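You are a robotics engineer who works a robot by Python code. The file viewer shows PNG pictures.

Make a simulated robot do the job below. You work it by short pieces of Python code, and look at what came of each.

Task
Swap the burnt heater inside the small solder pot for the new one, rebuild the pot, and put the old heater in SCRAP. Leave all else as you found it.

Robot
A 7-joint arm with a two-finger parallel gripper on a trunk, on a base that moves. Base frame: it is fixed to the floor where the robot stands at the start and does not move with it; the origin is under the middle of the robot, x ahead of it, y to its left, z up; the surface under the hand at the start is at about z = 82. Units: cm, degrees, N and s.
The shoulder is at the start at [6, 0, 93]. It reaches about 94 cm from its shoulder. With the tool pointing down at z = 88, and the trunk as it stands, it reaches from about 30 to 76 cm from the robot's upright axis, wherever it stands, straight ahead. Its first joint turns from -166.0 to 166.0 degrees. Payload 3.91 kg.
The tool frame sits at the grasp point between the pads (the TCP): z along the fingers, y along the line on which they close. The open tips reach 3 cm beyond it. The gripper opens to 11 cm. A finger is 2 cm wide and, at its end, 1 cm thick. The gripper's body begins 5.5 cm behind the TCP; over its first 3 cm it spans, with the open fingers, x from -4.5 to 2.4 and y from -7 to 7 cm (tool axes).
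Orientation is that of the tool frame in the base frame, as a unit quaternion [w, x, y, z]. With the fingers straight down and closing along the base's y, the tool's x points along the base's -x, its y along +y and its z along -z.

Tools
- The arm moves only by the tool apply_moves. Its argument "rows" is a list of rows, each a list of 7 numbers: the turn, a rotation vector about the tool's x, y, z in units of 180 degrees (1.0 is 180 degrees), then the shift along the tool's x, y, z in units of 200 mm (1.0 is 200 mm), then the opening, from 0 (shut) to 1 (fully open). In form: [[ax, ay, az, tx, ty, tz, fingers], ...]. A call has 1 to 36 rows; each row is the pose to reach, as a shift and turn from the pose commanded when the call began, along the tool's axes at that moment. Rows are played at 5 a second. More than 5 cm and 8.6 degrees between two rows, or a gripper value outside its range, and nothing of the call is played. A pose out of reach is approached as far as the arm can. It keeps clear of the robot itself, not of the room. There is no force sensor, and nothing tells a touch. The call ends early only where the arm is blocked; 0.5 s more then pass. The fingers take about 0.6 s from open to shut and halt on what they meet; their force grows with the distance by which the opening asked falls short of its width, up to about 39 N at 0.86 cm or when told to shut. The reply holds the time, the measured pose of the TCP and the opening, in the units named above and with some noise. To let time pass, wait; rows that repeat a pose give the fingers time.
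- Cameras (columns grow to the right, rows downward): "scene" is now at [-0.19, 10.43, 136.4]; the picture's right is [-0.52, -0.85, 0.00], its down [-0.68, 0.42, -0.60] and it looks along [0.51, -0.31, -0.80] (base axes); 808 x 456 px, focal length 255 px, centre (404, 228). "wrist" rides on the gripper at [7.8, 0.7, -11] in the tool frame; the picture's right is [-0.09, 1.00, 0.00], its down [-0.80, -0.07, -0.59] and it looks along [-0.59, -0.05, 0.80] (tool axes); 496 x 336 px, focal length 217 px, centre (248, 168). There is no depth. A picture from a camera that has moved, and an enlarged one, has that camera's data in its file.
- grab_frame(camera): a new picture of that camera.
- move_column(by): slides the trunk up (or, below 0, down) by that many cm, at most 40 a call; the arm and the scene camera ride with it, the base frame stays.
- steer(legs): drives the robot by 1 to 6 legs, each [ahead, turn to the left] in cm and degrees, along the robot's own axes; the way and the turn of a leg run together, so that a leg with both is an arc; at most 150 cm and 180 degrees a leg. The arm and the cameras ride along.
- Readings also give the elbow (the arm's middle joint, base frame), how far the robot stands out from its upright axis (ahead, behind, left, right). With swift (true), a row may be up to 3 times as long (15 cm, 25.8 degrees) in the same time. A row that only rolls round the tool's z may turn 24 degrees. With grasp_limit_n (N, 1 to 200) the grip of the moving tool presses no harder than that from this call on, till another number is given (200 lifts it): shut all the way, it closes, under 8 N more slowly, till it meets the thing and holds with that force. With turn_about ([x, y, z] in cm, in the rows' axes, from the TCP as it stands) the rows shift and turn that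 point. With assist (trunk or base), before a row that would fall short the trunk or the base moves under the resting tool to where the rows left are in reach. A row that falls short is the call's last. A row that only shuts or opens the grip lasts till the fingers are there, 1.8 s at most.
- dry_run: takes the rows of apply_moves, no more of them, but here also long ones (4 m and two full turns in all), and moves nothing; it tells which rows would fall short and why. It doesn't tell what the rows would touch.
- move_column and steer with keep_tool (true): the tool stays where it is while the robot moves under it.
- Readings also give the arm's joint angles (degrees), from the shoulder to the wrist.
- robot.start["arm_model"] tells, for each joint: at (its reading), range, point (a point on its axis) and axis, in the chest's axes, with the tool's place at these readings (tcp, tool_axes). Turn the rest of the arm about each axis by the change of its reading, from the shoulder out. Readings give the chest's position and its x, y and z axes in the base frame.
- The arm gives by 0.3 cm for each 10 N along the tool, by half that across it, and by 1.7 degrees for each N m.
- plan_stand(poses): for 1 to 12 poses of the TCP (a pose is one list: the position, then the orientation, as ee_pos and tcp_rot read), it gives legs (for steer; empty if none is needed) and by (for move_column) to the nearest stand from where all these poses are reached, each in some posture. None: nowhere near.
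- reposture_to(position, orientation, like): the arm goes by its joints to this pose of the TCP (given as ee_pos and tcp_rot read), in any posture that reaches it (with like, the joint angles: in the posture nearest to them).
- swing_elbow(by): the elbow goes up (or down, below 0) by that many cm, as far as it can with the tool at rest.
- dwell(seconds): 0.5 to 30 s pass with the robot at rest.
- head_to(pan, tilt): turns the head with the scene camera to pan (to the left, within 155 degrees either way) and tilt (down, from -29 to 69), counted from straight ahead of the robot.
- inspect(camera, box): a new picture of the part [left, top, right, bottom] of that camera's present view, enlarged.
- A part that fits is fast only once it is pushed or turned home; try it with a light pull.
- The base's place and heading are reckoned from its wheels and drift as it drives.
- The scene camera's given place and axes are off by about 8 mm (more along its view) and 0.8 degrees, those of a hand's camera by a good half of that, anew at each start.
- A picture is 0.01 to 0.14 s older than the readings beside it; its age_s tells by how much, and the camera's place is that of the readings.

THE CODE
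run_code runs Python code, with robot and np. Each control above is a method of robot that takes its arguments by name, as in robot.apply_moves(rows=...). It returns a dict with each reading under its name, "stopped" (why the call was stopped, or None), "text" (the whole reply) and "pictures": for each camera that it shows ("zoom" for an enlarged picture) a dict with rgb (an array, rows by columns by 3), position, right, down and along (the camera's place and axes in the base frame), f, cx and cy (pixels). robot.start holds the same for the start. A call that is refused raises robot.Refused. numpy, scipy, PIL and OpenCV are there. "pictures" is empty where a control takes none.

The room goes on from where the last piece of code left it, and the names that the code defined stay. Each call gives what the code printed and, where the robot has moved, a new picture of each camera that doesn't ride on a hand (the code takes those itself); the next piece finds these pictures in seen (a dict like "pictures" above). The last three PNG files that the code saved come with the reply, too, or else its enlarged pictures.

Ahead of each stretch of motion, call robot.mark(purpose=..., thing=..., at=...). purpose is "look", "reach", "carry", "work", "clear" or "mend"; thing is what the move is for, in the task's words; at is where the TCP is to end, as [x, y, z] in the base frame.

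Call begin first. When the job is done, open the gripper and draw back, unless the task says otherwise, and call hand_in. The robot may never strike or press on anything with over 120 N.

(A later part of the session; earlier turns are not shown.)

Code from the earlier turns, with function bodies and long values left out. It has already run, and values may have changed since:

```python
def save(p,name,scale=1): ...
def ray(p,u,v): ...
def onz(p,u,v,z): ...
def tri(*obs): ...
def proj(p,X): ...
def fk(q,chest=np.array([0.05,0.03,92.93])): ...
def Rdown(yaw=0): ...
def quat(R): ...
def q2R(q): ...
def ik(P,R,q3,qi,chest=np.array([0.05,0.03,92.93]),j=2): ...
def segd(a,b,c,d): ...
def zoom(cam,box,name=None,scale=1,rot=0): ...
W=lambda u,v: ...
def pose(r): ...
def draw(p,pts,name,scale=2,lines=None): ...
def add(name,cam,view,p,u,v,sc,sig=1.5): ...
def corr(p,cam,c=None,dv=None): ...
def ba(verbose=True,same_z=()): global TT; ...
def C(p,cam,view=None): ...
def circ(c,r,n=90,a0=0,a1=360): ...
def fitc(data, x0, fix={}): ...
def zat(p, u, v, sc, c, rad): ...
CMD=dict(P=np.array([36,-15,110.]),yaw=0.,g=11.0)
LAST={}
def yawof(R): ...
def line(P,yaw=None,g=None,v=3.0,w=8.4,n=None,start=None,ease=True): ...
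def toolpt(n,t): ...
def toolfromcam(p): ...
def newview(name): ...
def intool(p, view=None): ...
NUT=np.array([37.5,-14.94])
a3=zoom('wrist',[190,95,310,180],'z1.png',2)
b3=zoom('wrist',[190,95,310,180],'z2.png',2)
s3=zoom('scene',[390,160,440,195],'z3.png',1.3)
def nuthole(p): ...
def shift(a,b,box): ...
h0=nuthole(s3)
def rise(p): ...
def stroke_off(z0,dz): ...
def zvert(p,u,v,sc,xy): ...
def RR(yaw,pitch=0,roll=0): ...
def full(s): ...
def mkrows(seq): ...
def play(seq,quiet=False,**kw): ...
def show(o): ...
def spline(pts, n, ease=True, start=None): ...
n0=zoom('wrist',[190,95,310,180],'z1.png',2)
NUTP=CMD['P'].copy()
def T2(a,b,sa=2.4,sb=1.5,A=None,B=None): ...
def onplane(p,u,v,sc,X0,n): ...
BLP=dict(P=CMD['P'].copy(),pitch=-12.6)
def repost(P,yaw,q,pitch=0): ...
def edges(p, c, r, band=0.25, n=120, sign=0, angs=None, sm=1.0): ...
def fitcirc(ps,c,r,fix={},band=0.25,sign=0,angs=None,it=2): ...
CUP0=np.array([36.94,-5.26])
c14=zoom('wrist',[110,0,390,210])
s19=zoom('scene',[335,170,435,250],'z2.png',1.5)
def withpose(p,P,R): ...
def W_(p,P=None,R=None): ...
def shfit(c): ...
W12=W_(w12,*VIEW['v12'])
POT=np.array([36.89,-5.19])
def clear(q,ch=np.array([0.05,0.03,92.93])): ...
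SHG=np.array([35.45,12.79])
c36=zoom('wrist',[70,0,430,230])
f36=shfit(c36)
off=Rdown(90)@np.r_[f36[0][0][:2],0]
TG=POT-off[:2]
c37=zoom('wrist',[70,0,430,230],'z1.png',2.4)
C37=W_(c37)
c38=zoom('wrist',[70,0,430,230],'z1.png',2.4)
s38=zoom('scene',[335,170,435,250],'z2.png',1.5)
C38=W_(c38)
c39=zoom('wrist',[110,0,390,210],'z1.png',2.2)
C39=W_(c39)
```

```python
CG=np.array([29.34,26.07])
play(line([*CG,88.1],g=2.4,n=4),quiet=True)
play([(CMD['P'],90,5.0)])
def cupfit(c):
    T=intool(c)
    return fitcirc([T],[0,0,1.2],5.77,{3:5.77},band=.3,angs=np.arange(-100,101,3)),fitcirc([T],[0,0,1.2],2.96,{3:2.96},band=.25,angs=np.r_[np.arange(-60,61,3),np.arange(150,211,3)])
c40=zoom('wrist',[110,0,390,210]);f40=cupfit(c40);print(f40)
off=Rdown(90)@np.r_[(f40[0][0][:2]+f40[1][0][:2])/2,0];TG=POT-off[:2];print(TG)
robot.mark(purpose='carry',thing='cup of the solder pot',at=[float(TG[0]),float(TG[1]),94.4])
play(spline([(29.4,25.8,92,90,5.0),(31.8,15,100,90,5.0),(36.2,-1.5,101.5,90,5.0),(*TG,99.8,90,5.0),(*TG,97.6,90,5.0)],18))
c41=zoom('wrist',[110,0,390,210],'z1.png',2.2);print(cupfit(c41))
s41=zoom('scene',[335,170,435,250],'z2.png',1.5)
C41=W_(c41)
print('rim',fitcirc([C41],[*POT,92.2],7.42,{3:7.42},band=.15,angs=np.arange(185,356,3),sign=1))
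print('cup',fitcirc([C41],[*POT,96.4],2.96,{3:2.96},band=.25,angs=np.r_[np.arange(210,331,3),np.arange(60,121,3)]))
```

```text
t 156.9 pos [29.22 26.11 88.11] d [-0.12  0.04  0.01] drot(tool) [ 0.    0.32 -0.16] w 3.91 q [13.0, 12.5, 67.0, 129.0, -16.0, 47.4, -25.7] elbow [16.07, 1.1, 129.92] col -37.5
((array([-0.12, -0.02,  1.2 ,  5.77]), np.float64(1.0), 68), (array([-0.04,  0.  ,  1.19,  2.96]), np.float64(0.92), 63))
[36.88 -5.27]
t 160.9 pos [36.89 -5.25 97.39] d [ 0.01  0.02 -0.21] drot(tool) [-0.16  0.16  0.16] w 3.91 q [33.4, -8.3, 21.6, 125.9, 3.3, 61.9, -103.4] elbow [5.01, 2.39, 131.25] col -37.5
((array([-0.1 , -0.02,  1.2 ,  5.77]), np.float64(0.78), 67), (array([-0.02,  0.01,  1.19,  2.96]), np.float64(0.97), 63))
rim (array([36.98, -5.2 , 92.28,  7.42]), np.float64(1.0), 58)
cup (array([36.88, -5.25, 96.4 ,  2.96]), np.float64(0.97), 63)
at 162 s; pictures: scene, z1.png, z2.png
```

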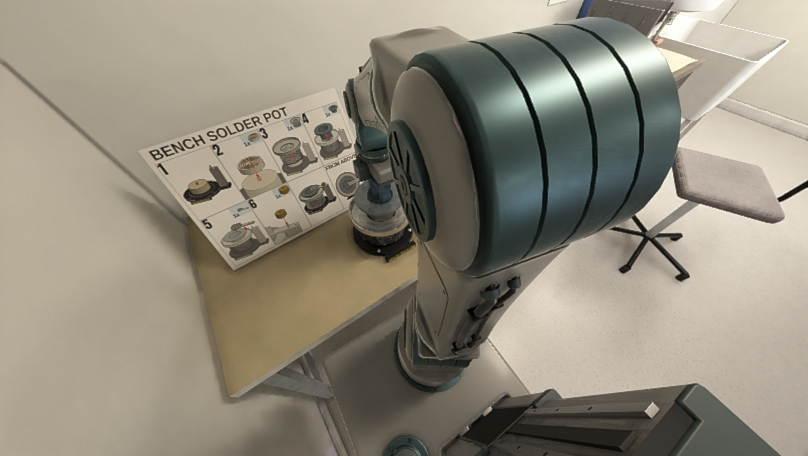

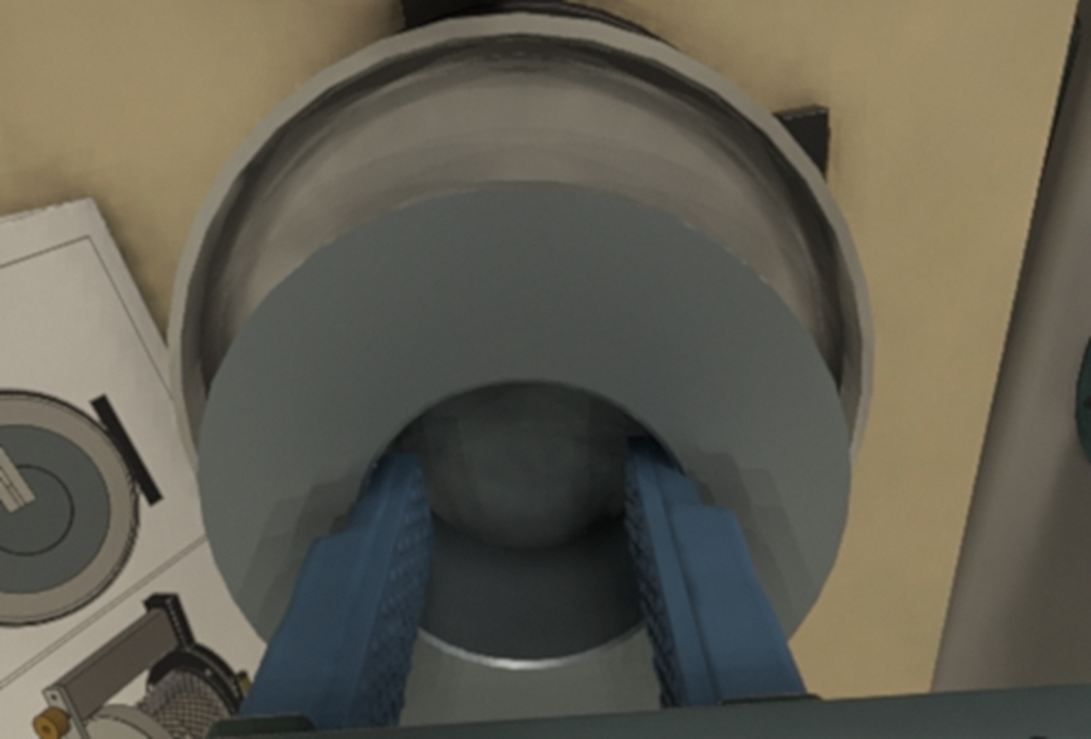

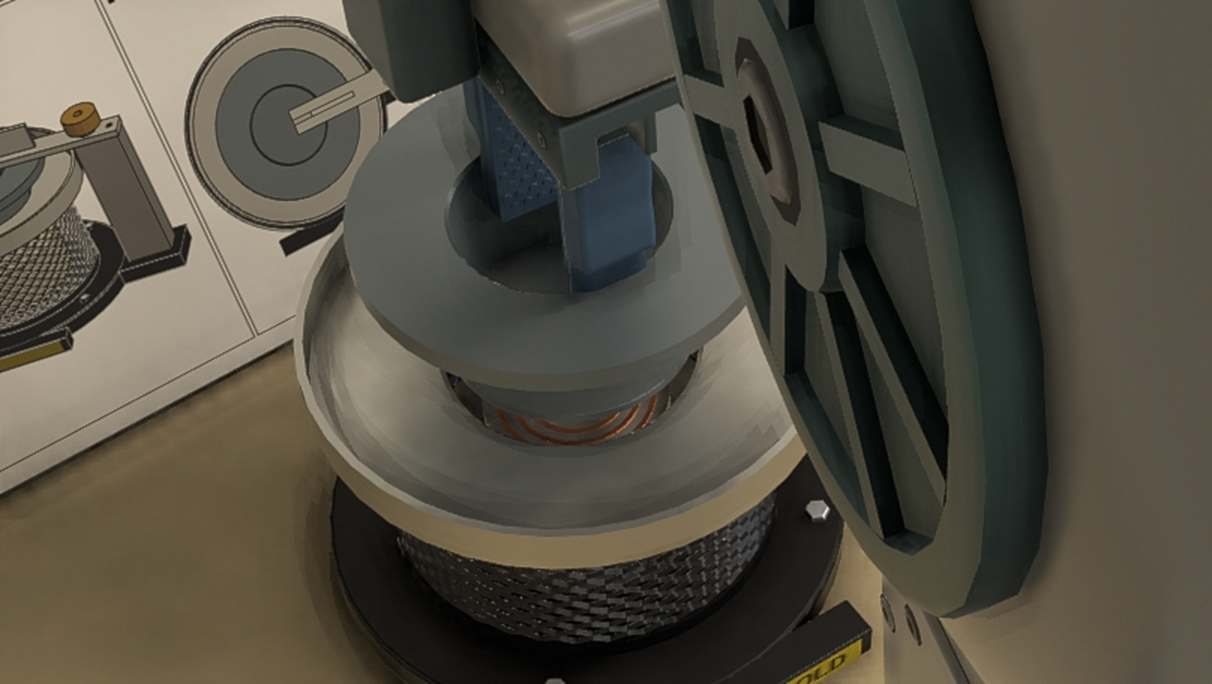

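```python
TG=TG+[0.08,0.03]
robot.mark(purpose='work',thing='cup of the solder pot',at=[float(TG[0]),float(TG[1]),94.4])
play([(np.array([*TG,z]),90,5.0) for z in (97.0,96.4,95.8,95.2,94.8,94.5,94.3)])
c42=zoom('wrist',[110,0,390,210],'z1.png',2.2)
C42=W_(c42);C14=W_(c14,np.array([*CUP0,94.3]),Rdown(90))
for Cc in (C14,C42):
    print('rim',fitcirc([Cc],[*POT,91.9],7.42,{3:7.42},band=.15,angs=np.arange(185,356,3),sign=1),'cup',fitcirc([Cc],[*POT,93.2],2.96,{3:2.96},band=.25,angs=np.r_[np.arange(210,331,3),np.arange(60,121,3)]))
s42=zoom('scene',[335,170,435,250],'z2.png',1.5)
```

```text
t 163.2 pos [36.86 -5.21 94.47] d [-0.1   0.03  0.17] drot(tool) [0.08 0.24 0.16] w 3.91 q [32.9, -6.0, 22.0, 129.0, 2.5, 56.5, -102.2] elbow [6.32, 1.2, 131.09] col -37.5
rim (array([36.95, -5.31, 91.86,  7.42]), np.float64(1.0), 58) cup (array([36.92, -5.3 , 93.2 ,  2.96]), np.float64(0.98), 63)
rim (array([36.98, -5.27, 91.75,  7.42]), np.float64(1.0), 58) cup (array([36.95, -5.22, 93.1 ,  2.96]), np.float64(0.97), 63)
at 164 s; pictures: scene, z1.png, z2.png
```

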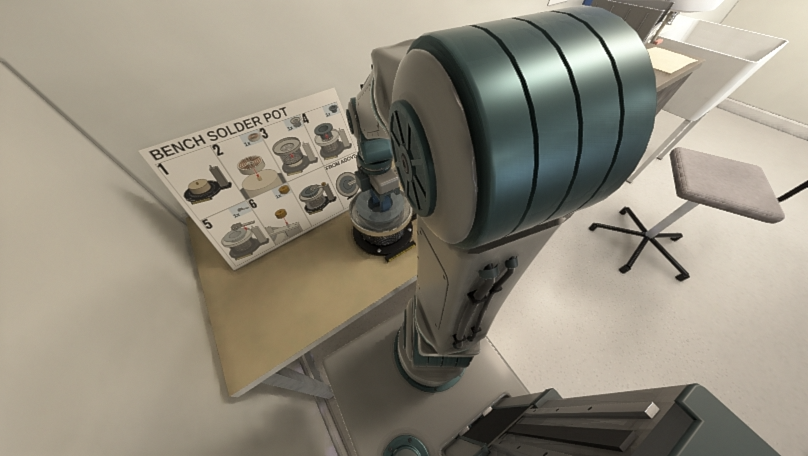

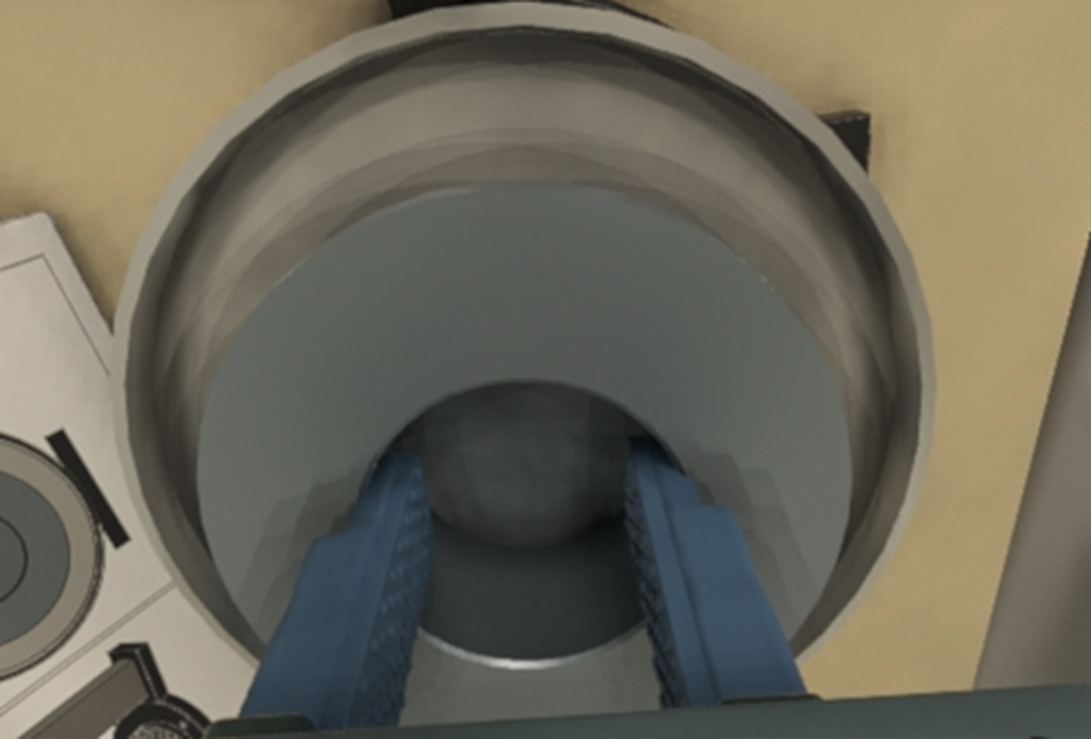

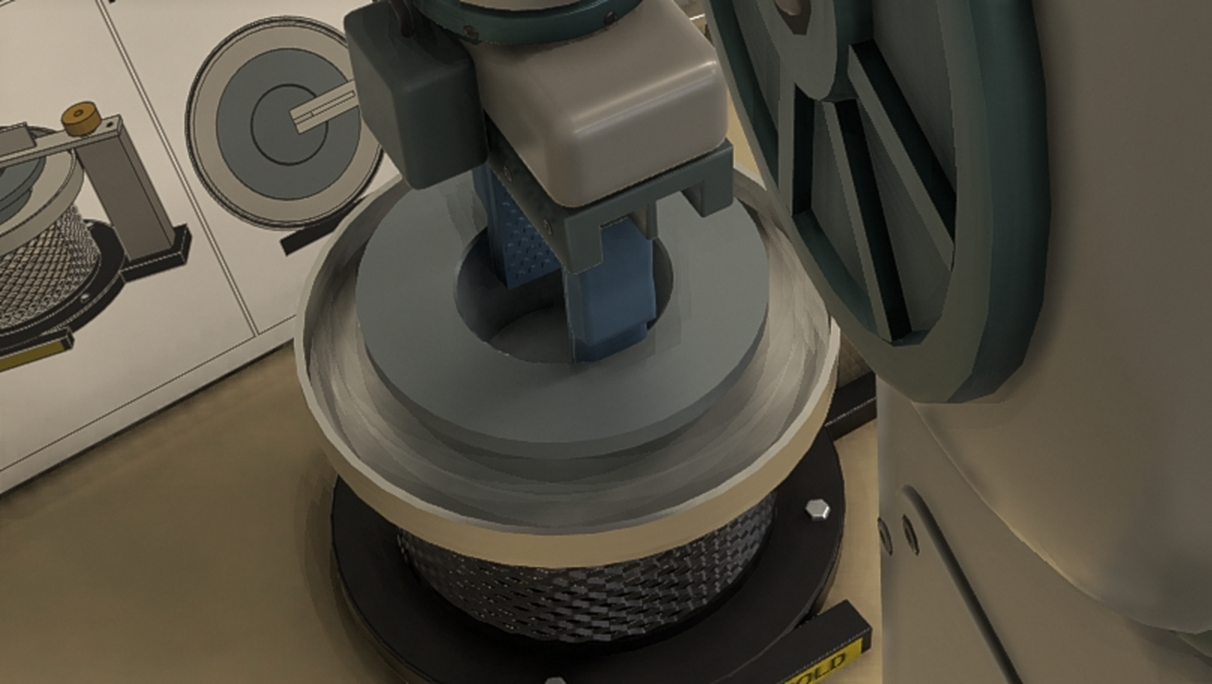

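```python
robot.mark(purpose='clear',thing='cup of the solder pot',at=[float(TG[0]),float(TG[1]),99])
play([(np.array([*TG,94.42]),90,5.0),(np.array([*TG,94.42]),90,3.5),(np.array([*TG,94.42]),90,2.4)],quiet=True)
c43=zoom('wrist',[110,0,390,210]);Cc=W_(c43)
print('rim',fitcirc([Cc],[*POT,91.9],7.42,{3:7.42},band=.15,angs=np.arange(185,356,3),sign=1),'cup',fitcirc([Cc],[*POT,93.2],2.96,{3:2.96},band=.3,angs=np.r_[np.arange(210,331,3),np.arange(60,121,3)]))
Pb=BLP['P']+RR(93.4,-12.6)@[0,0,3.54];Rb=RR(93.4,-8.1);GB=Pb-Rb@[0,0,3.4];print(GB)
robot.mark(purpose='reach',thing='blade arm of the solder pot',at=[float(x) for x in GB])
H=GB-3.5*Rb[:,2]
play(spline([(*TG,98.8,90,2.4,0),(42,-11,101,91,2.4,-2),(52.5,-21.5,96.5,93,2.4,-7),(*H,93.4,2.4,-8.1)],13))
a44=zoom('wrist',[170,0,330,170],'z1.png',2.4)
```

```text
rim (array([37.03, -5.17, 91.97,  7.42]), np.float64(1.0), 58) cup (array([37.01, -5.16, 93.38,  2.96]), np.float64(0.89), 62)
[ 54.98 -22.71  86.91]
t 168.1 pos [ 55.06 -23.16  90.31] d [ 0.05  0.04 -0.07] drot(tool) [-0.01  0.07 -0.01] w 2.41 q [40.3, 32.1, 18.0, 86.7, -2.6, 66.3, -116.7] elbow [24.41, -14.11, 123.44] col -37.5
at 168 s; pictures: scene, z1.png
```

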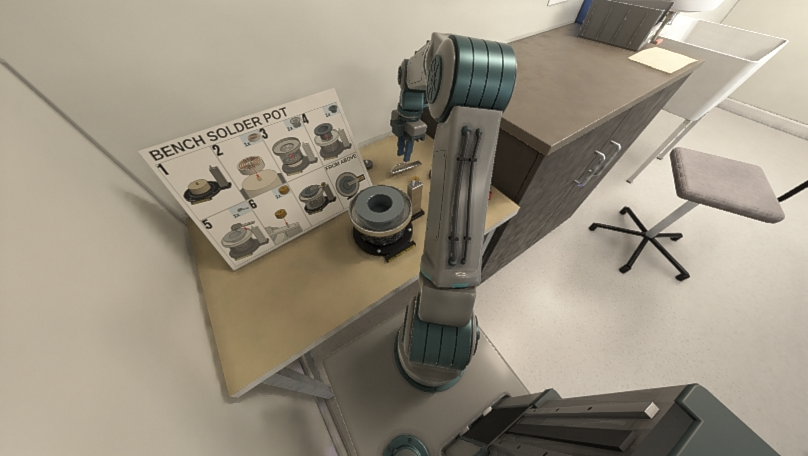

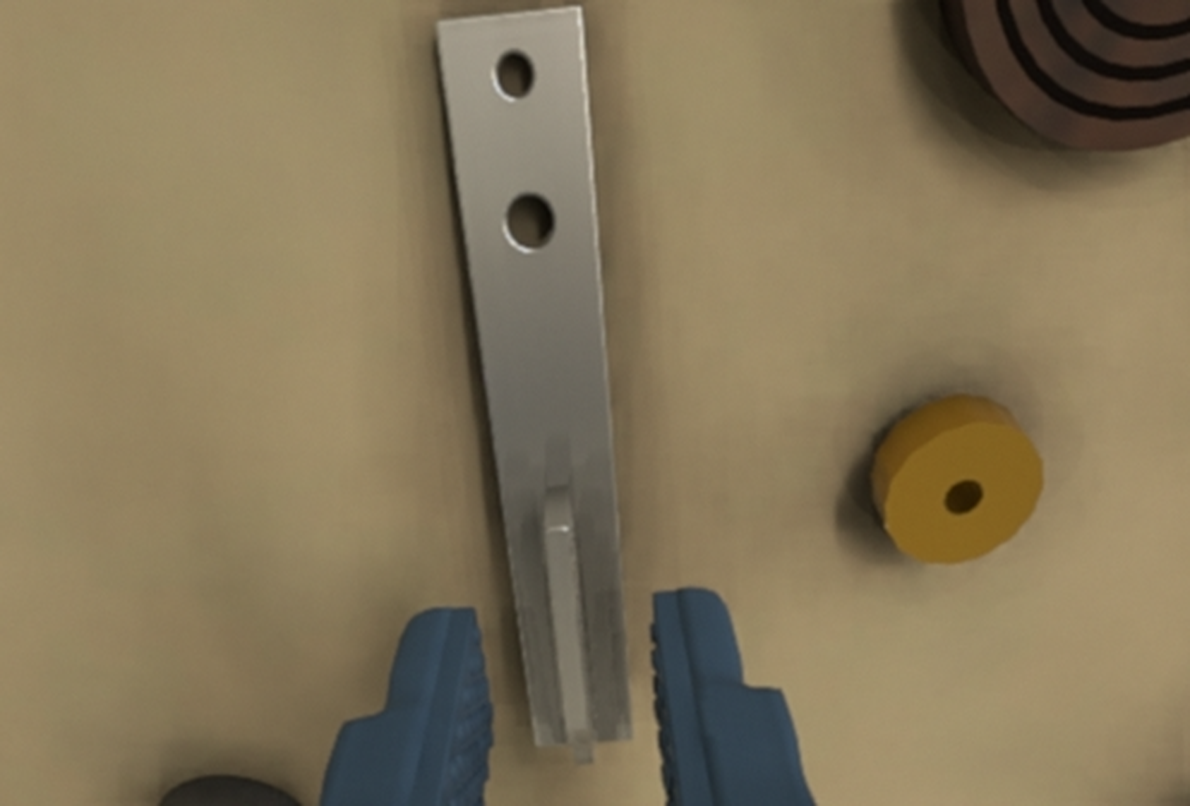

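```python
T44=intool(a44)
for n,uv in dict(NR=(582,7),FR=(438,22),NL=(631,739),FL=(535,746),hole=(529,222),dhole=(514,75)).items(): print(n,onz(T44,(uv[0]+.5)/2.4,(uv[1]+.5)/2.4,6.9))
for n,uv in dict(finR=(557,528),finL=(577,735)).items(): print(n,onz(T44,(uv[0]+.5)/2.4,(uv[1]+.5)/2.4,6.9-1.88))
A44=W_(a44);print('nut',onz(A44,964/2.4,497/2.4,83.65),tri((A44,964/2.4,497/2.4),(W12,605/2.4,50/2.4),(W_(n0,NUTP,Rdown(93.4)),444.5/2,400.5/2)))
```

```text
NR [7.69 0.88 6.9 ]
FR [ 7.7  -1.08  6.9 ]
NL [-4.1   0.83  6.9 ]
FL [-4.1  -1.12  6.9 ]
hole [ 5.23 -0.13  6.9 ]
dhole [ 7.03 -0.13  6.9 ]
finR [ 1.22 -0.09  5.02]
finL [-2.68 -0.13  5.02]
nut [ 48.18 -23.13  83.65] (array([ 48.08, -23.07,  83.56]), [0.06, 0.07, 0.04])
at 168 s; pictures: none, as the robot has not moved
```

```python
GB2=GB+Rb@[0.1,-0.11,0]
play([(GB2-Rb[:,2]*d,93.4,g,-8.1,0) for d,g in ((2.4,2.2),(1.3,2.0),(0.4,1.8),(0,1.8))],quiet=True)
play([(CMD['P'],93.4,0)])
a45=zoom('wrist',[170,0,330,170],'z1.png',2.4)
robot.mark(purpose='carry',thing='blade arm of the solder pot',at=[37.2,-9.85,97.65])
STUD=np.array([37.52,-14.96]);YB=93.4
BT=np.r_[STUD,94.24]-RR(YB)@[5.13,0,3.4];print(BT)
play(spline([(GB2[0]-.2,GB2[1]-.3,91,93.4,0,-6),(49,-19,101.5,93.4,0,-1),(40,-11.7,103,93.4,0,0),(BT[0]+.1,BT[1],101.5,YB,0,0),(BT[0],BT[1],100.0,YB,0,0)],17))
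a46=zoom('wrist',[190,0,300,110],'z2.png',2.4)
s46=zoom('scene',[375,160,445,205],'z3.png',1.5)
```

```text
t 170.0 pos [ 55.06 -22.85  86.95] d [-0.04 -0.05  0.05] drot(tool) [-0.17  0.06 -0.  ] w 0.33 q [39.7, 34.2, 17.7, 89.1, -3.1, 61.9, -116.4] elbow [25.66, -14.72, 122.61] col -37.5
[37.22 -9.84 97.64]
t 173.9 pos [37.14 -9.89 99.93] d [-0.08 -0.05 -0.07] drot(tool) [ 0.08 -0.08  0.16] w 0.33 q [37.8, -7.3, 18.4, 120.7, 2.6, 66.2, -113.9] elbow [5.78, 1.79, 131.0] col -37.5
at 174 s; pictures: scene, z1.png, z2.png, z3.png
```

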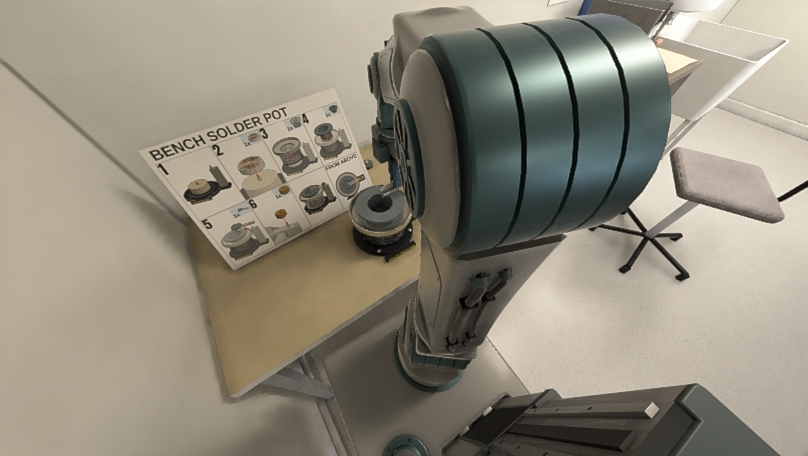

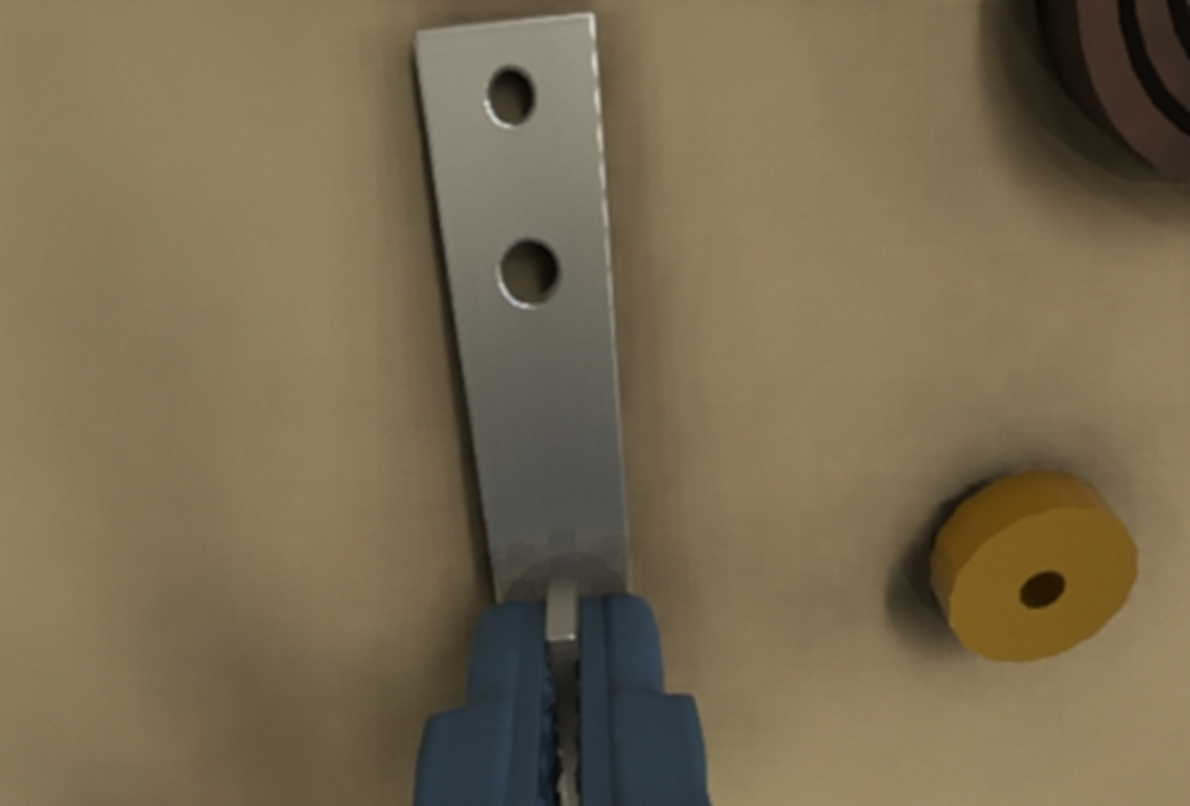

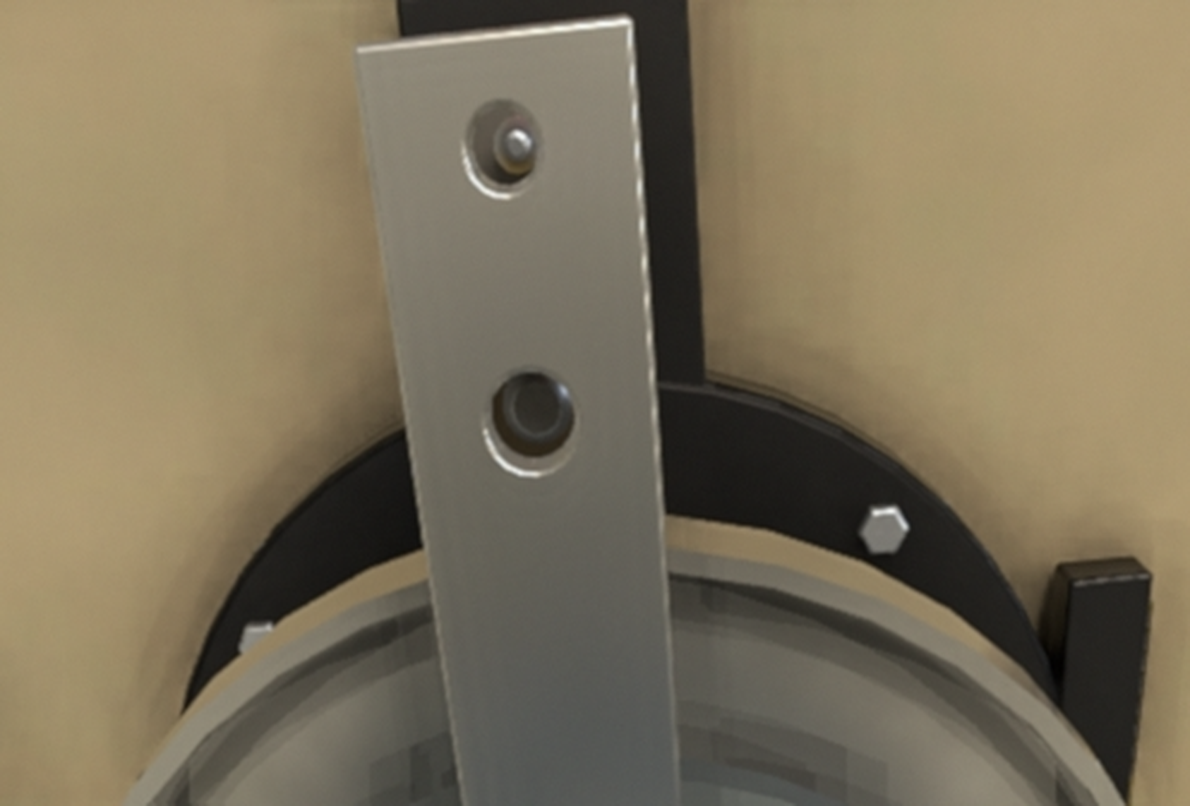

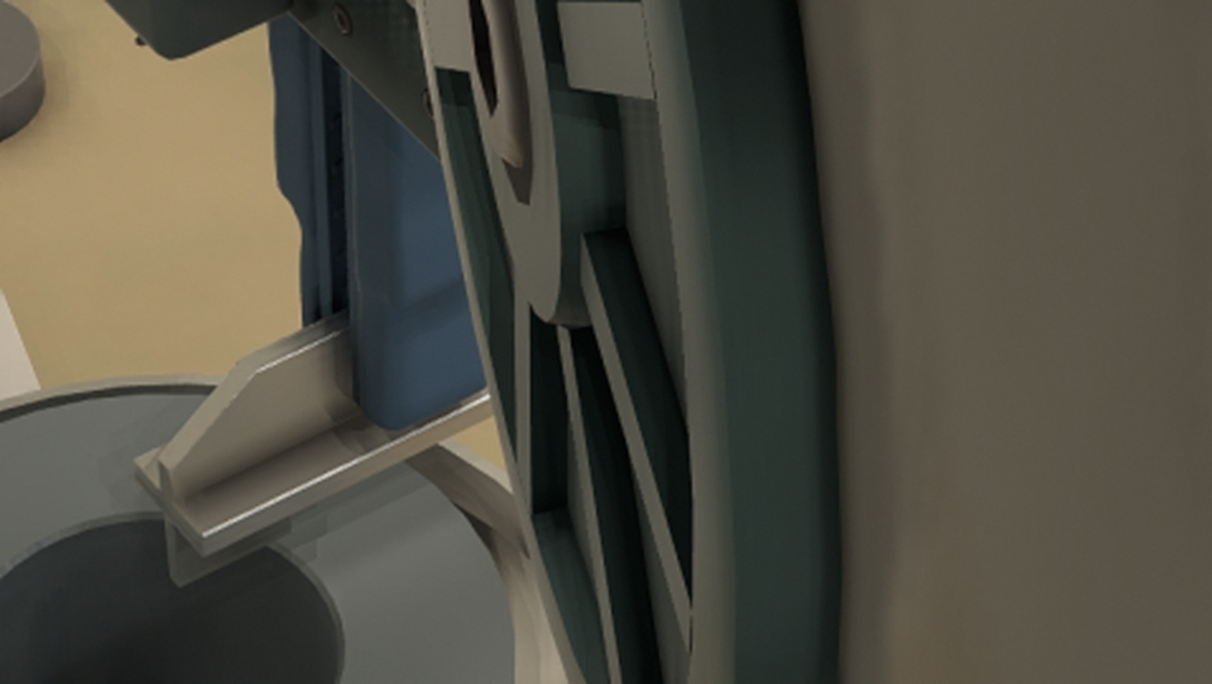

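```python
T46=intool(a46);f=lambda uv,z:onz(T46,(uv[0]+.5)/2.4,(uv[1]+.5)/2.4,z)
hole=f((530,421),3.4);dh=f((503,148),3.4);stud=f((535,406),100-95.44);dow=f((517,144),100-94.3)
print(hole,stud,dh,dow,f((632,17),3.4),f((357,47),3.4))
d=((stud-hole)+(dow-dh))/2;d[2]=0;print(stud-hole,dow-dh)
BT2=BT+RR(YB)@d;print(BT2)
robot.mark(purpose='work',thing='blade arm of the solder pot',at=[float(x) for x in BT2])
play([(np.r_[BT2[:2],z],YB,0) for z in (99.6,99.2,98.8,98.4,98.05,97.75,97.55)])
a47=zoom('wrist',[190,0,300,110],'z2.png',2.4)
T47=intool(a47)
s47=zoom('scene',[375,160,445,205],'z3.png',1.5)
```

```text
[ 5.14 -0.01  3.4 ] [ 5.06 -0.02  4.56] [6.93 0.01 3.4 ] [ 6.86 -0.    5.7 ] [7.6 1.  3.4] [ 7.6  -0.94  3.4 ]
[-0.08 -0.01  1.16] [-0.07 -0.01  2.3 ]
[37.22 -9.76 97.64]
t 175.4 pos [37.18 -9.8  97.61] d [-0.04 -0.04  0.06] drot(tool) [0.08 0.08 0.16] w 0.33 q [37.3, -6.1, 18.6, 123.6, 2.1, 62.2, -113.0] elbow [6.32, 0.89, 131.12] col -37.5
at 175 s; pictures: scene, z2.png, z3.png
```

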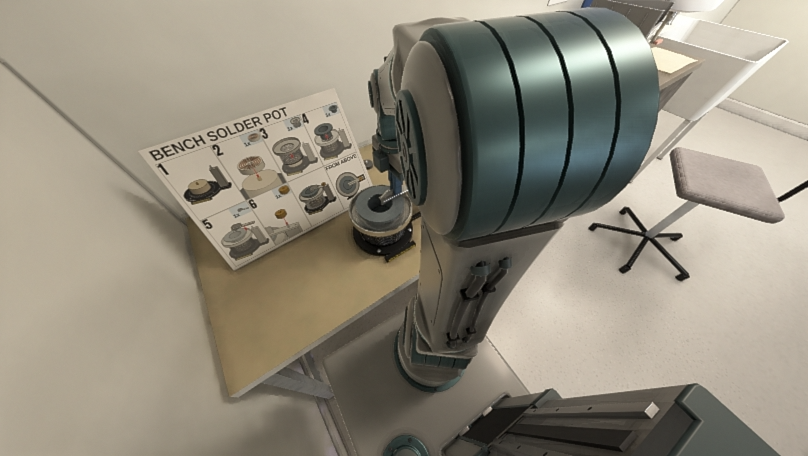

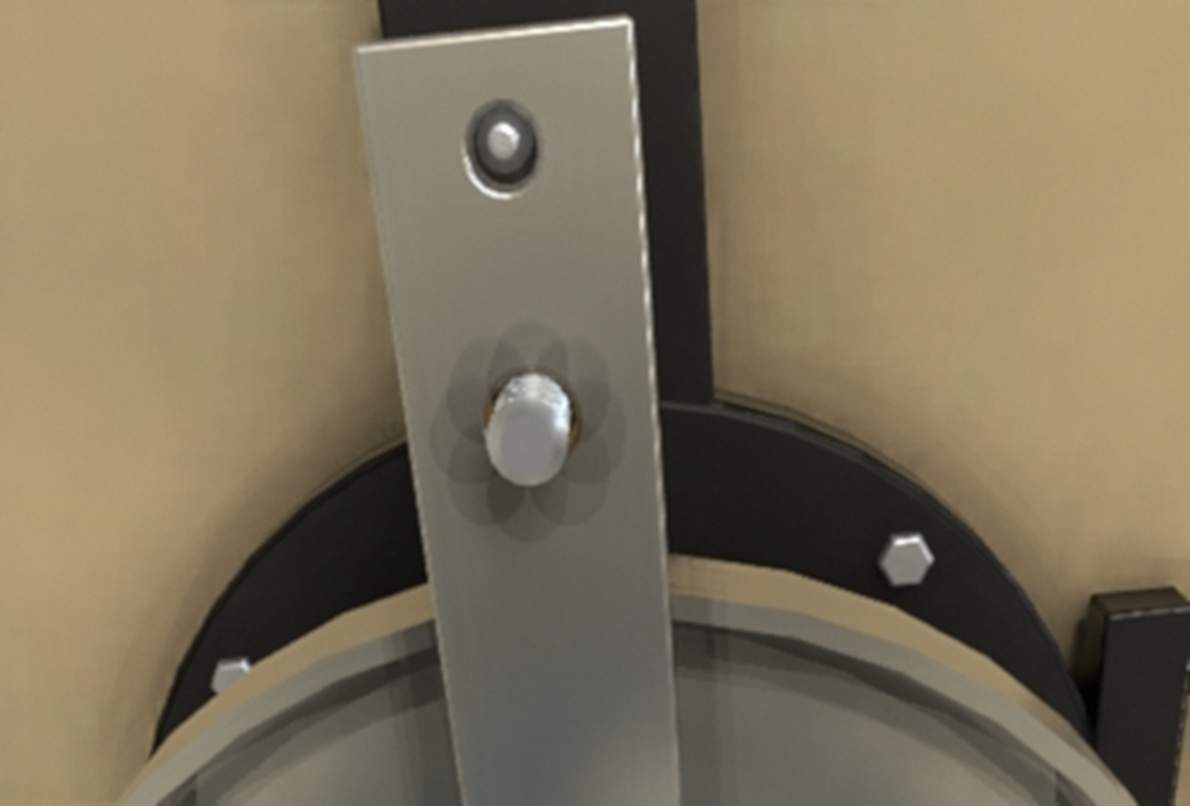

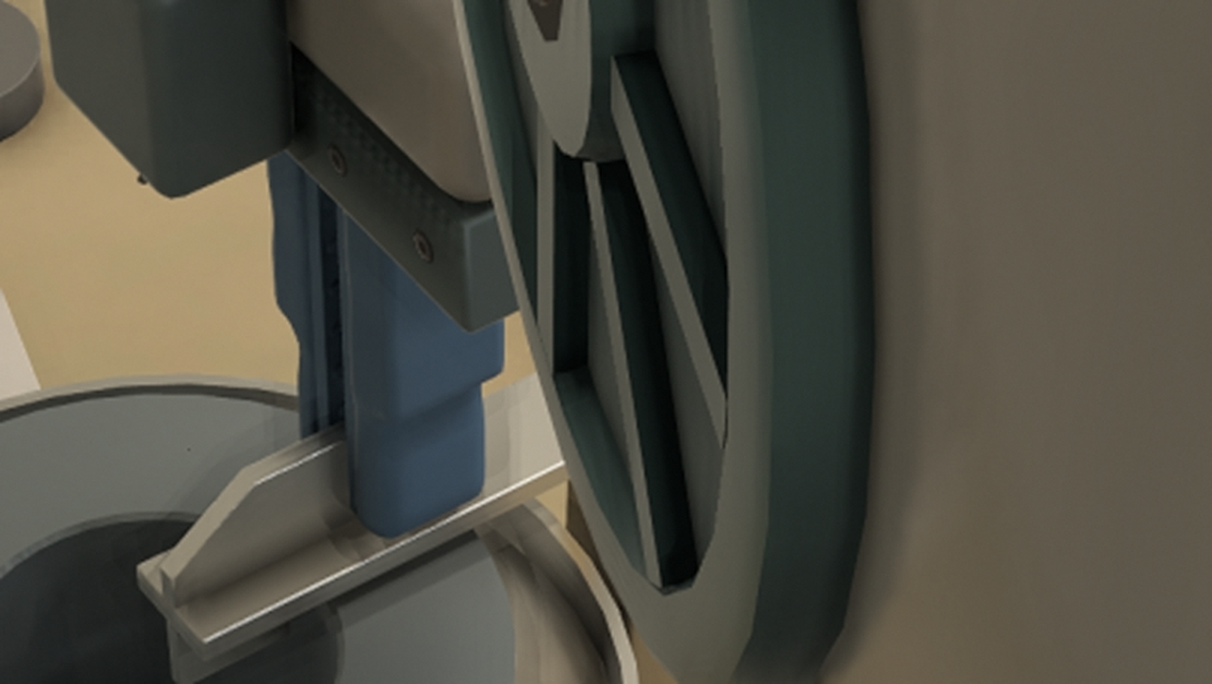

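```python
robot.mark(purpose='clear',thing='blade arm of the solder pot',at=[float(BT2[0]),float(BT2[1]),101])
play([(np.r_[BT2[:2],97.6],YB,2.2)],quiet=True)
a48=zoom('wrist',[170,0,330,170],'z2.png',2)
NP=np.array([48.08,-23.07])
robot.mark(purpose='reach',thing='brass nut of the solder pot',at=[*NP,85.45])
play(spline([(BT2[0],BT2[1],100.5,YB,2.4),(43,-16,101,102,3.2),(47.6,-22.4,95,113,4.0),(*NP,88.5,115,4.2)],12))
n49=zoom('wrist',[190,75,310,160],'z1.png',2.4)
```

```text
t 178.9 pos [ 47.95 -23.27  88.45] d [-0.13 -0.2  -0.05] drot(tool) [-0.16 -0.04 -0.16] w 4.22 q [42.0, 22.6, 16.4, 104.8, -7.8, 53.8, -137.3] elbow [20.04, -11.43, 126.62] col -37.5
at 179 s; pictures: scene, z2.png, z1.png
```

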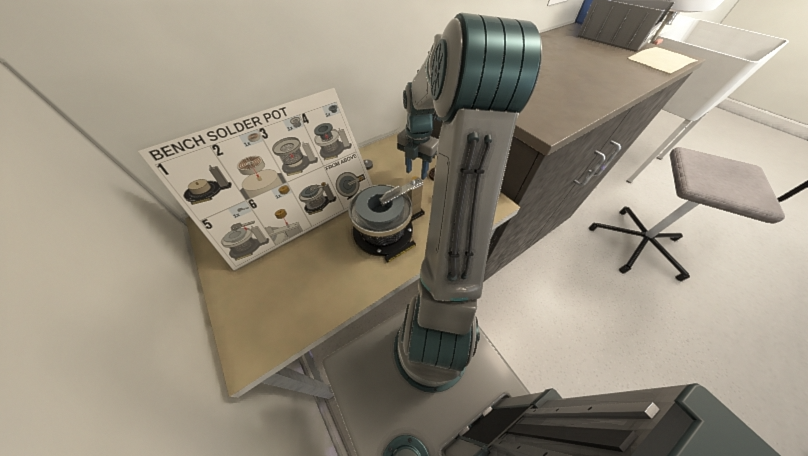

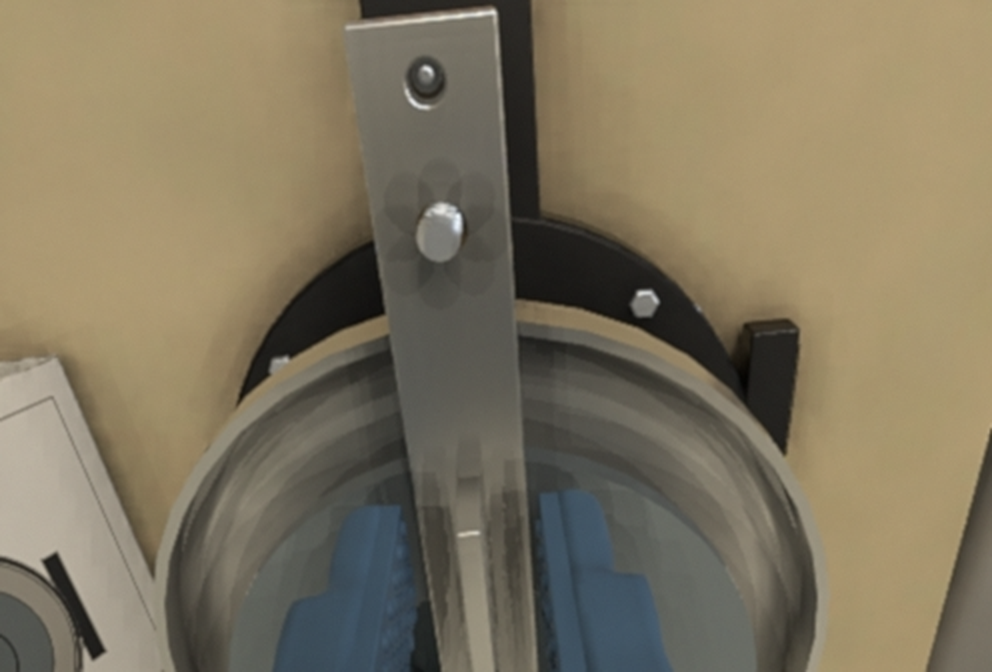

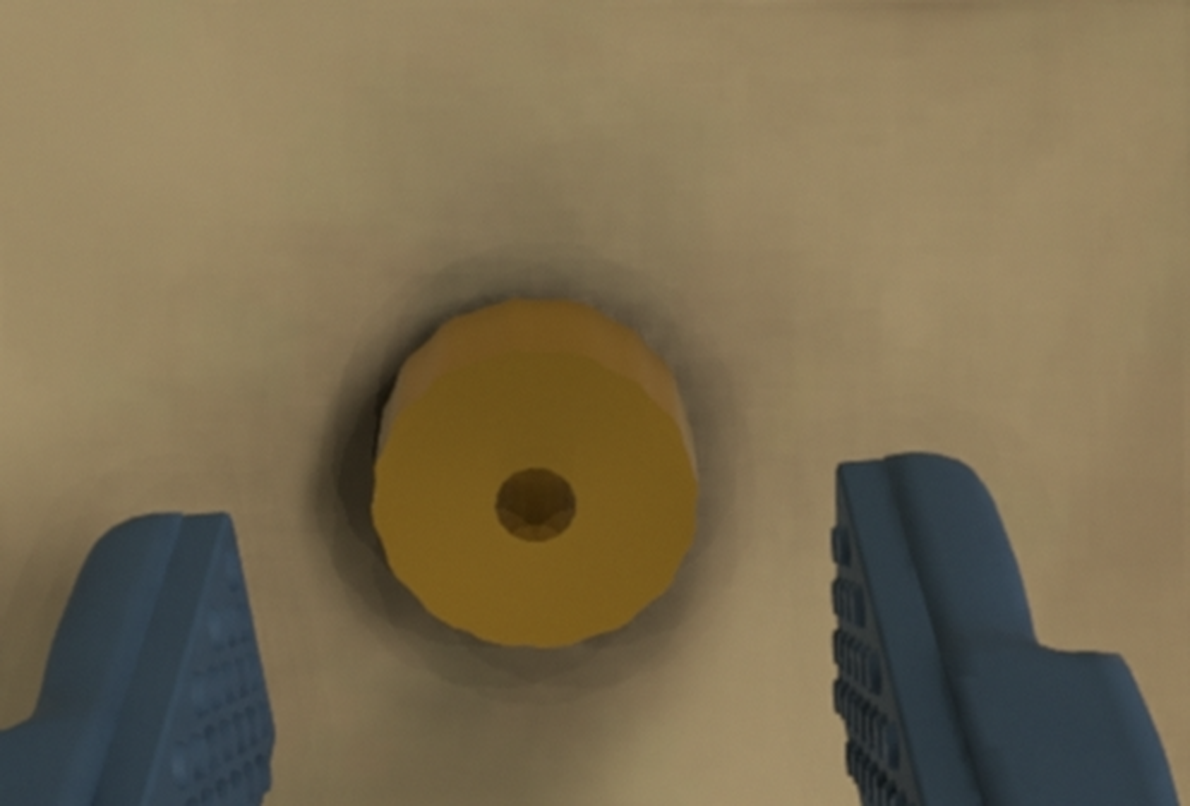

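```python
an=np.arange(-270,-85,4)
ref=fitcirc([intool(a3)],[0,0,1.88],1.32,{2:1.88},band=.1,angs=an);print(ref,onz(intool(b3),453.5/2,409.5/2,1.88))
T49=intool(n49)
for z in (4.8,4.9,5.0): print(z,onz(T49,536.5/2.4,505/2.4,z),fitcirc([T49],[0,0,z],1.32,{2:z},band=.12,angs=an))
```

```text
(array([ 0.02, -0.02,  1.88,  1.32]), np.float64(1.0), 48) [0.03 0.   1.88]
4.8 [-0.06 -0.09  4.8 ] (array([-0.07, -0.1 ,  4.8 ,  1.32]), np.float64(1.0), 48)
4.9 [-0.11 -0.09  4.9 ] (array([-0.12, -0.1 ,  4.9 ,  1.33]), np.float64(1.0), 48)
5.0 [-0.15 -0.1   5.  ] (array([-0.31,  0.09,  5.  ,  1.11]), np.float64(0.78), 41)
at 179 s; pictures: none, as the robot has not moved
```

```python
NG=np.r_[NP,88.5]+RR(115)@[-0.09,-0.09,4.84-1.88];print(NG)
play([(np.r_[NG[:2],NG[2]+d],115,g) for d,g in ((2.0,4.0),(1.0,3.8),(0.3,3.8),(0,3.8))],quiet=True)
play([(CMD['P'],115,0)])
n50=zoom('wrist',[190,95,310,180],'z1.png',2)
print(fitcirc([intool(n50)],[0,0,1.88],1.32,{3:1.32},band=.1,angs=np.arange(-230,-125,4)))
robot.mark(purpose='carry',thing='brass nut of the solder pot',at=[*NUT,98.2])
play(spline([(NG[0],NG[1],90,116,0),(46,-21.5,101,125,0)],8))
qa=np.array(LAST['r']['joint angles'])
qb,e=ik(np.array([*NUT,101.5]),Rdown(140),-60,np.array([-44,-8,-60,116,-7,68,-157.]),j=2);print(qb,e)
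for s in np.linspace(0,1,7): q=qa+(qb-qa)*s;p,R,pts=fk(q);print(p,R[:,2],pts[3])
```

```text
[ 48.12 -22.95  85.54]
t 180.6 pos [ 48.22 -22.88  85.43] d [ 0.1   0.07 -0.11] drot(tool) [-0.16 -0.04 -0.16] w 2.5 q [41.3, 25.1, 16.0, 106.6, -8.8, 49.7, -136.1] elbow [21.59, -12.06, 125.8] col -37.5
(array([ 0.01, -0.02,  1.94,  1.32]), np.float64(1.0), 28)
t 182.7 pos [ 46.12 -21.4  101.08] d [0.12 0.1  0.08] drot(tool) [-0.05  0.15  0.03] w 2.5 q [44.5, 11.7, 19.4, 97.8, -4.2, 71.1, -149.2] elbow [14.85, -7.04, 129.45] col -37.5
[ -41.43   -9.92  -60.    115.62   -9.16   69.62 -154.98] 3.836930773104541e-13
[ 46.16 -21.29 101.21] [ 0. -0. -1.] [ 14.92  -6.93 129.42]
[ 45.07 -19.42 101.86] [-0.02 -0.06 -1.  ] [ 14.1   -4.19 130.03]
[ 43.65 -17.91 102.8 ] [-0.02 -0.11 -0.99] [ 12.38  -2.26 130.52]
[ 42.03 -16.76 103.58] [-0.01 -0.12 -0.99] [ 10.15  -1.4  130.87]
[ 40.36 -15.96 103.79] [ 0.01 -0.11 -0.99] [  7.83  -1.72 131.04]
[ 38.81 -15.42 103.15] [ 0.01 -0.06 -1.  ] [  5.87  -3.16 130.99]
[ 37.5  -14.94 101.5 ] [-0.  0. -1.] [  4.7   -5.54 130.69]
at 183 s; pictures: scene, z1.png
```

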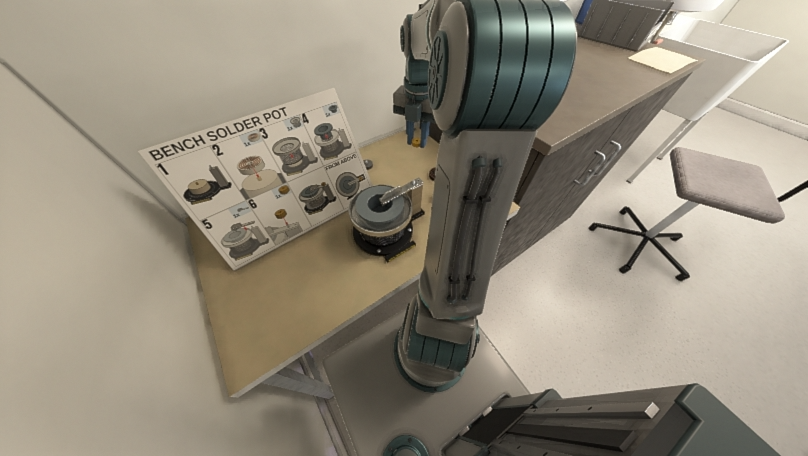

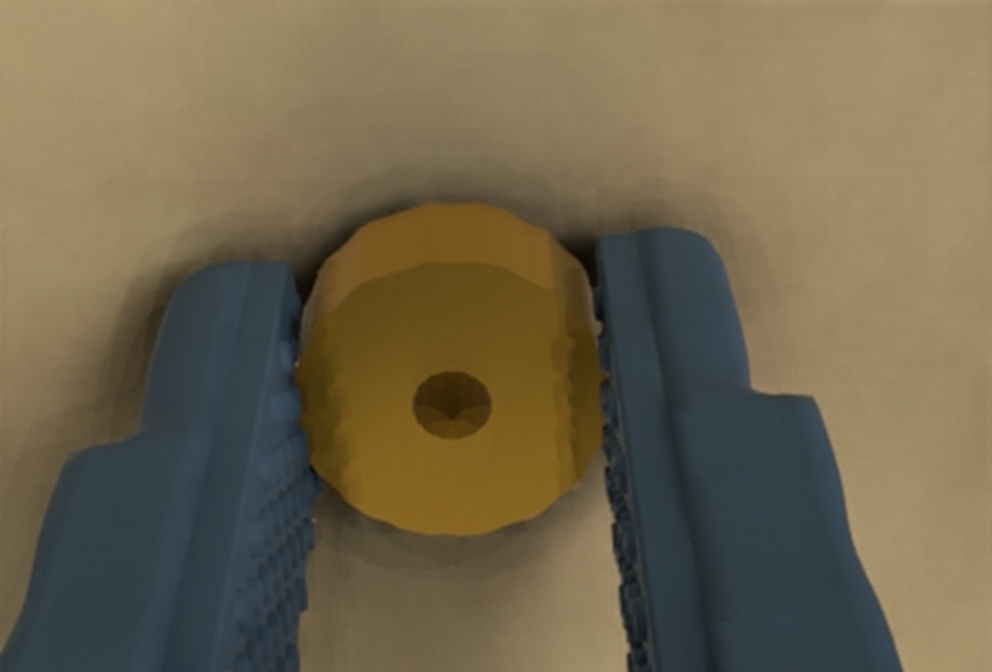

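```python
repost([*NUT,101.5],140,qb)
play(line([*NUT,99.5],n=3))
n51=zoom('wrist',[190,95,310,180],'z1.png',2)
s51=zoom('scene',[390,160,440,195],'z3.png',1.3)
print(rise(s51))
S51=C(s51,'s');h=nuthole(s51)-shift(s3,s51,(640,375,740,440));S3=C(s3,'s')
X0=onz(S3,*h0,95.85);print('orig',X0,'now',onz(S3,*h,95.85+99.5-97.75-0.06))
```

```text
t 186.4 pos [ 37.42 -14.92 101.5 ] d [-0.08  0.02  0.  ] drot(tool) [0.   0.   0.24] w 2.5 q [-42.2, -9.9, -60.7, 115.6, -9.2, 69.6, -154.6] elbow [4.49, -5.32, 131.2] col -37.5
t 187.5 pos [ 37.33 -14.97  99.48] d [-0.17 -0.03 -0.02] drot(tool) [-0.04 -0.11  0.24] w 2.5 q [-42.4, -8.1, -62.5, 118.2, -7.9, 65.9, -156.3] elbow [5.52, -4.92, 131.12] col -37.5
(array([390.04, 180.23]), array([-0.23, -0.19]), 1.745)
orig [ 37.51 -14.93  95.85] now [ 37.53 -14.99  97.54]
at 187 s; pictures: scene, z1.png, z3.png
```

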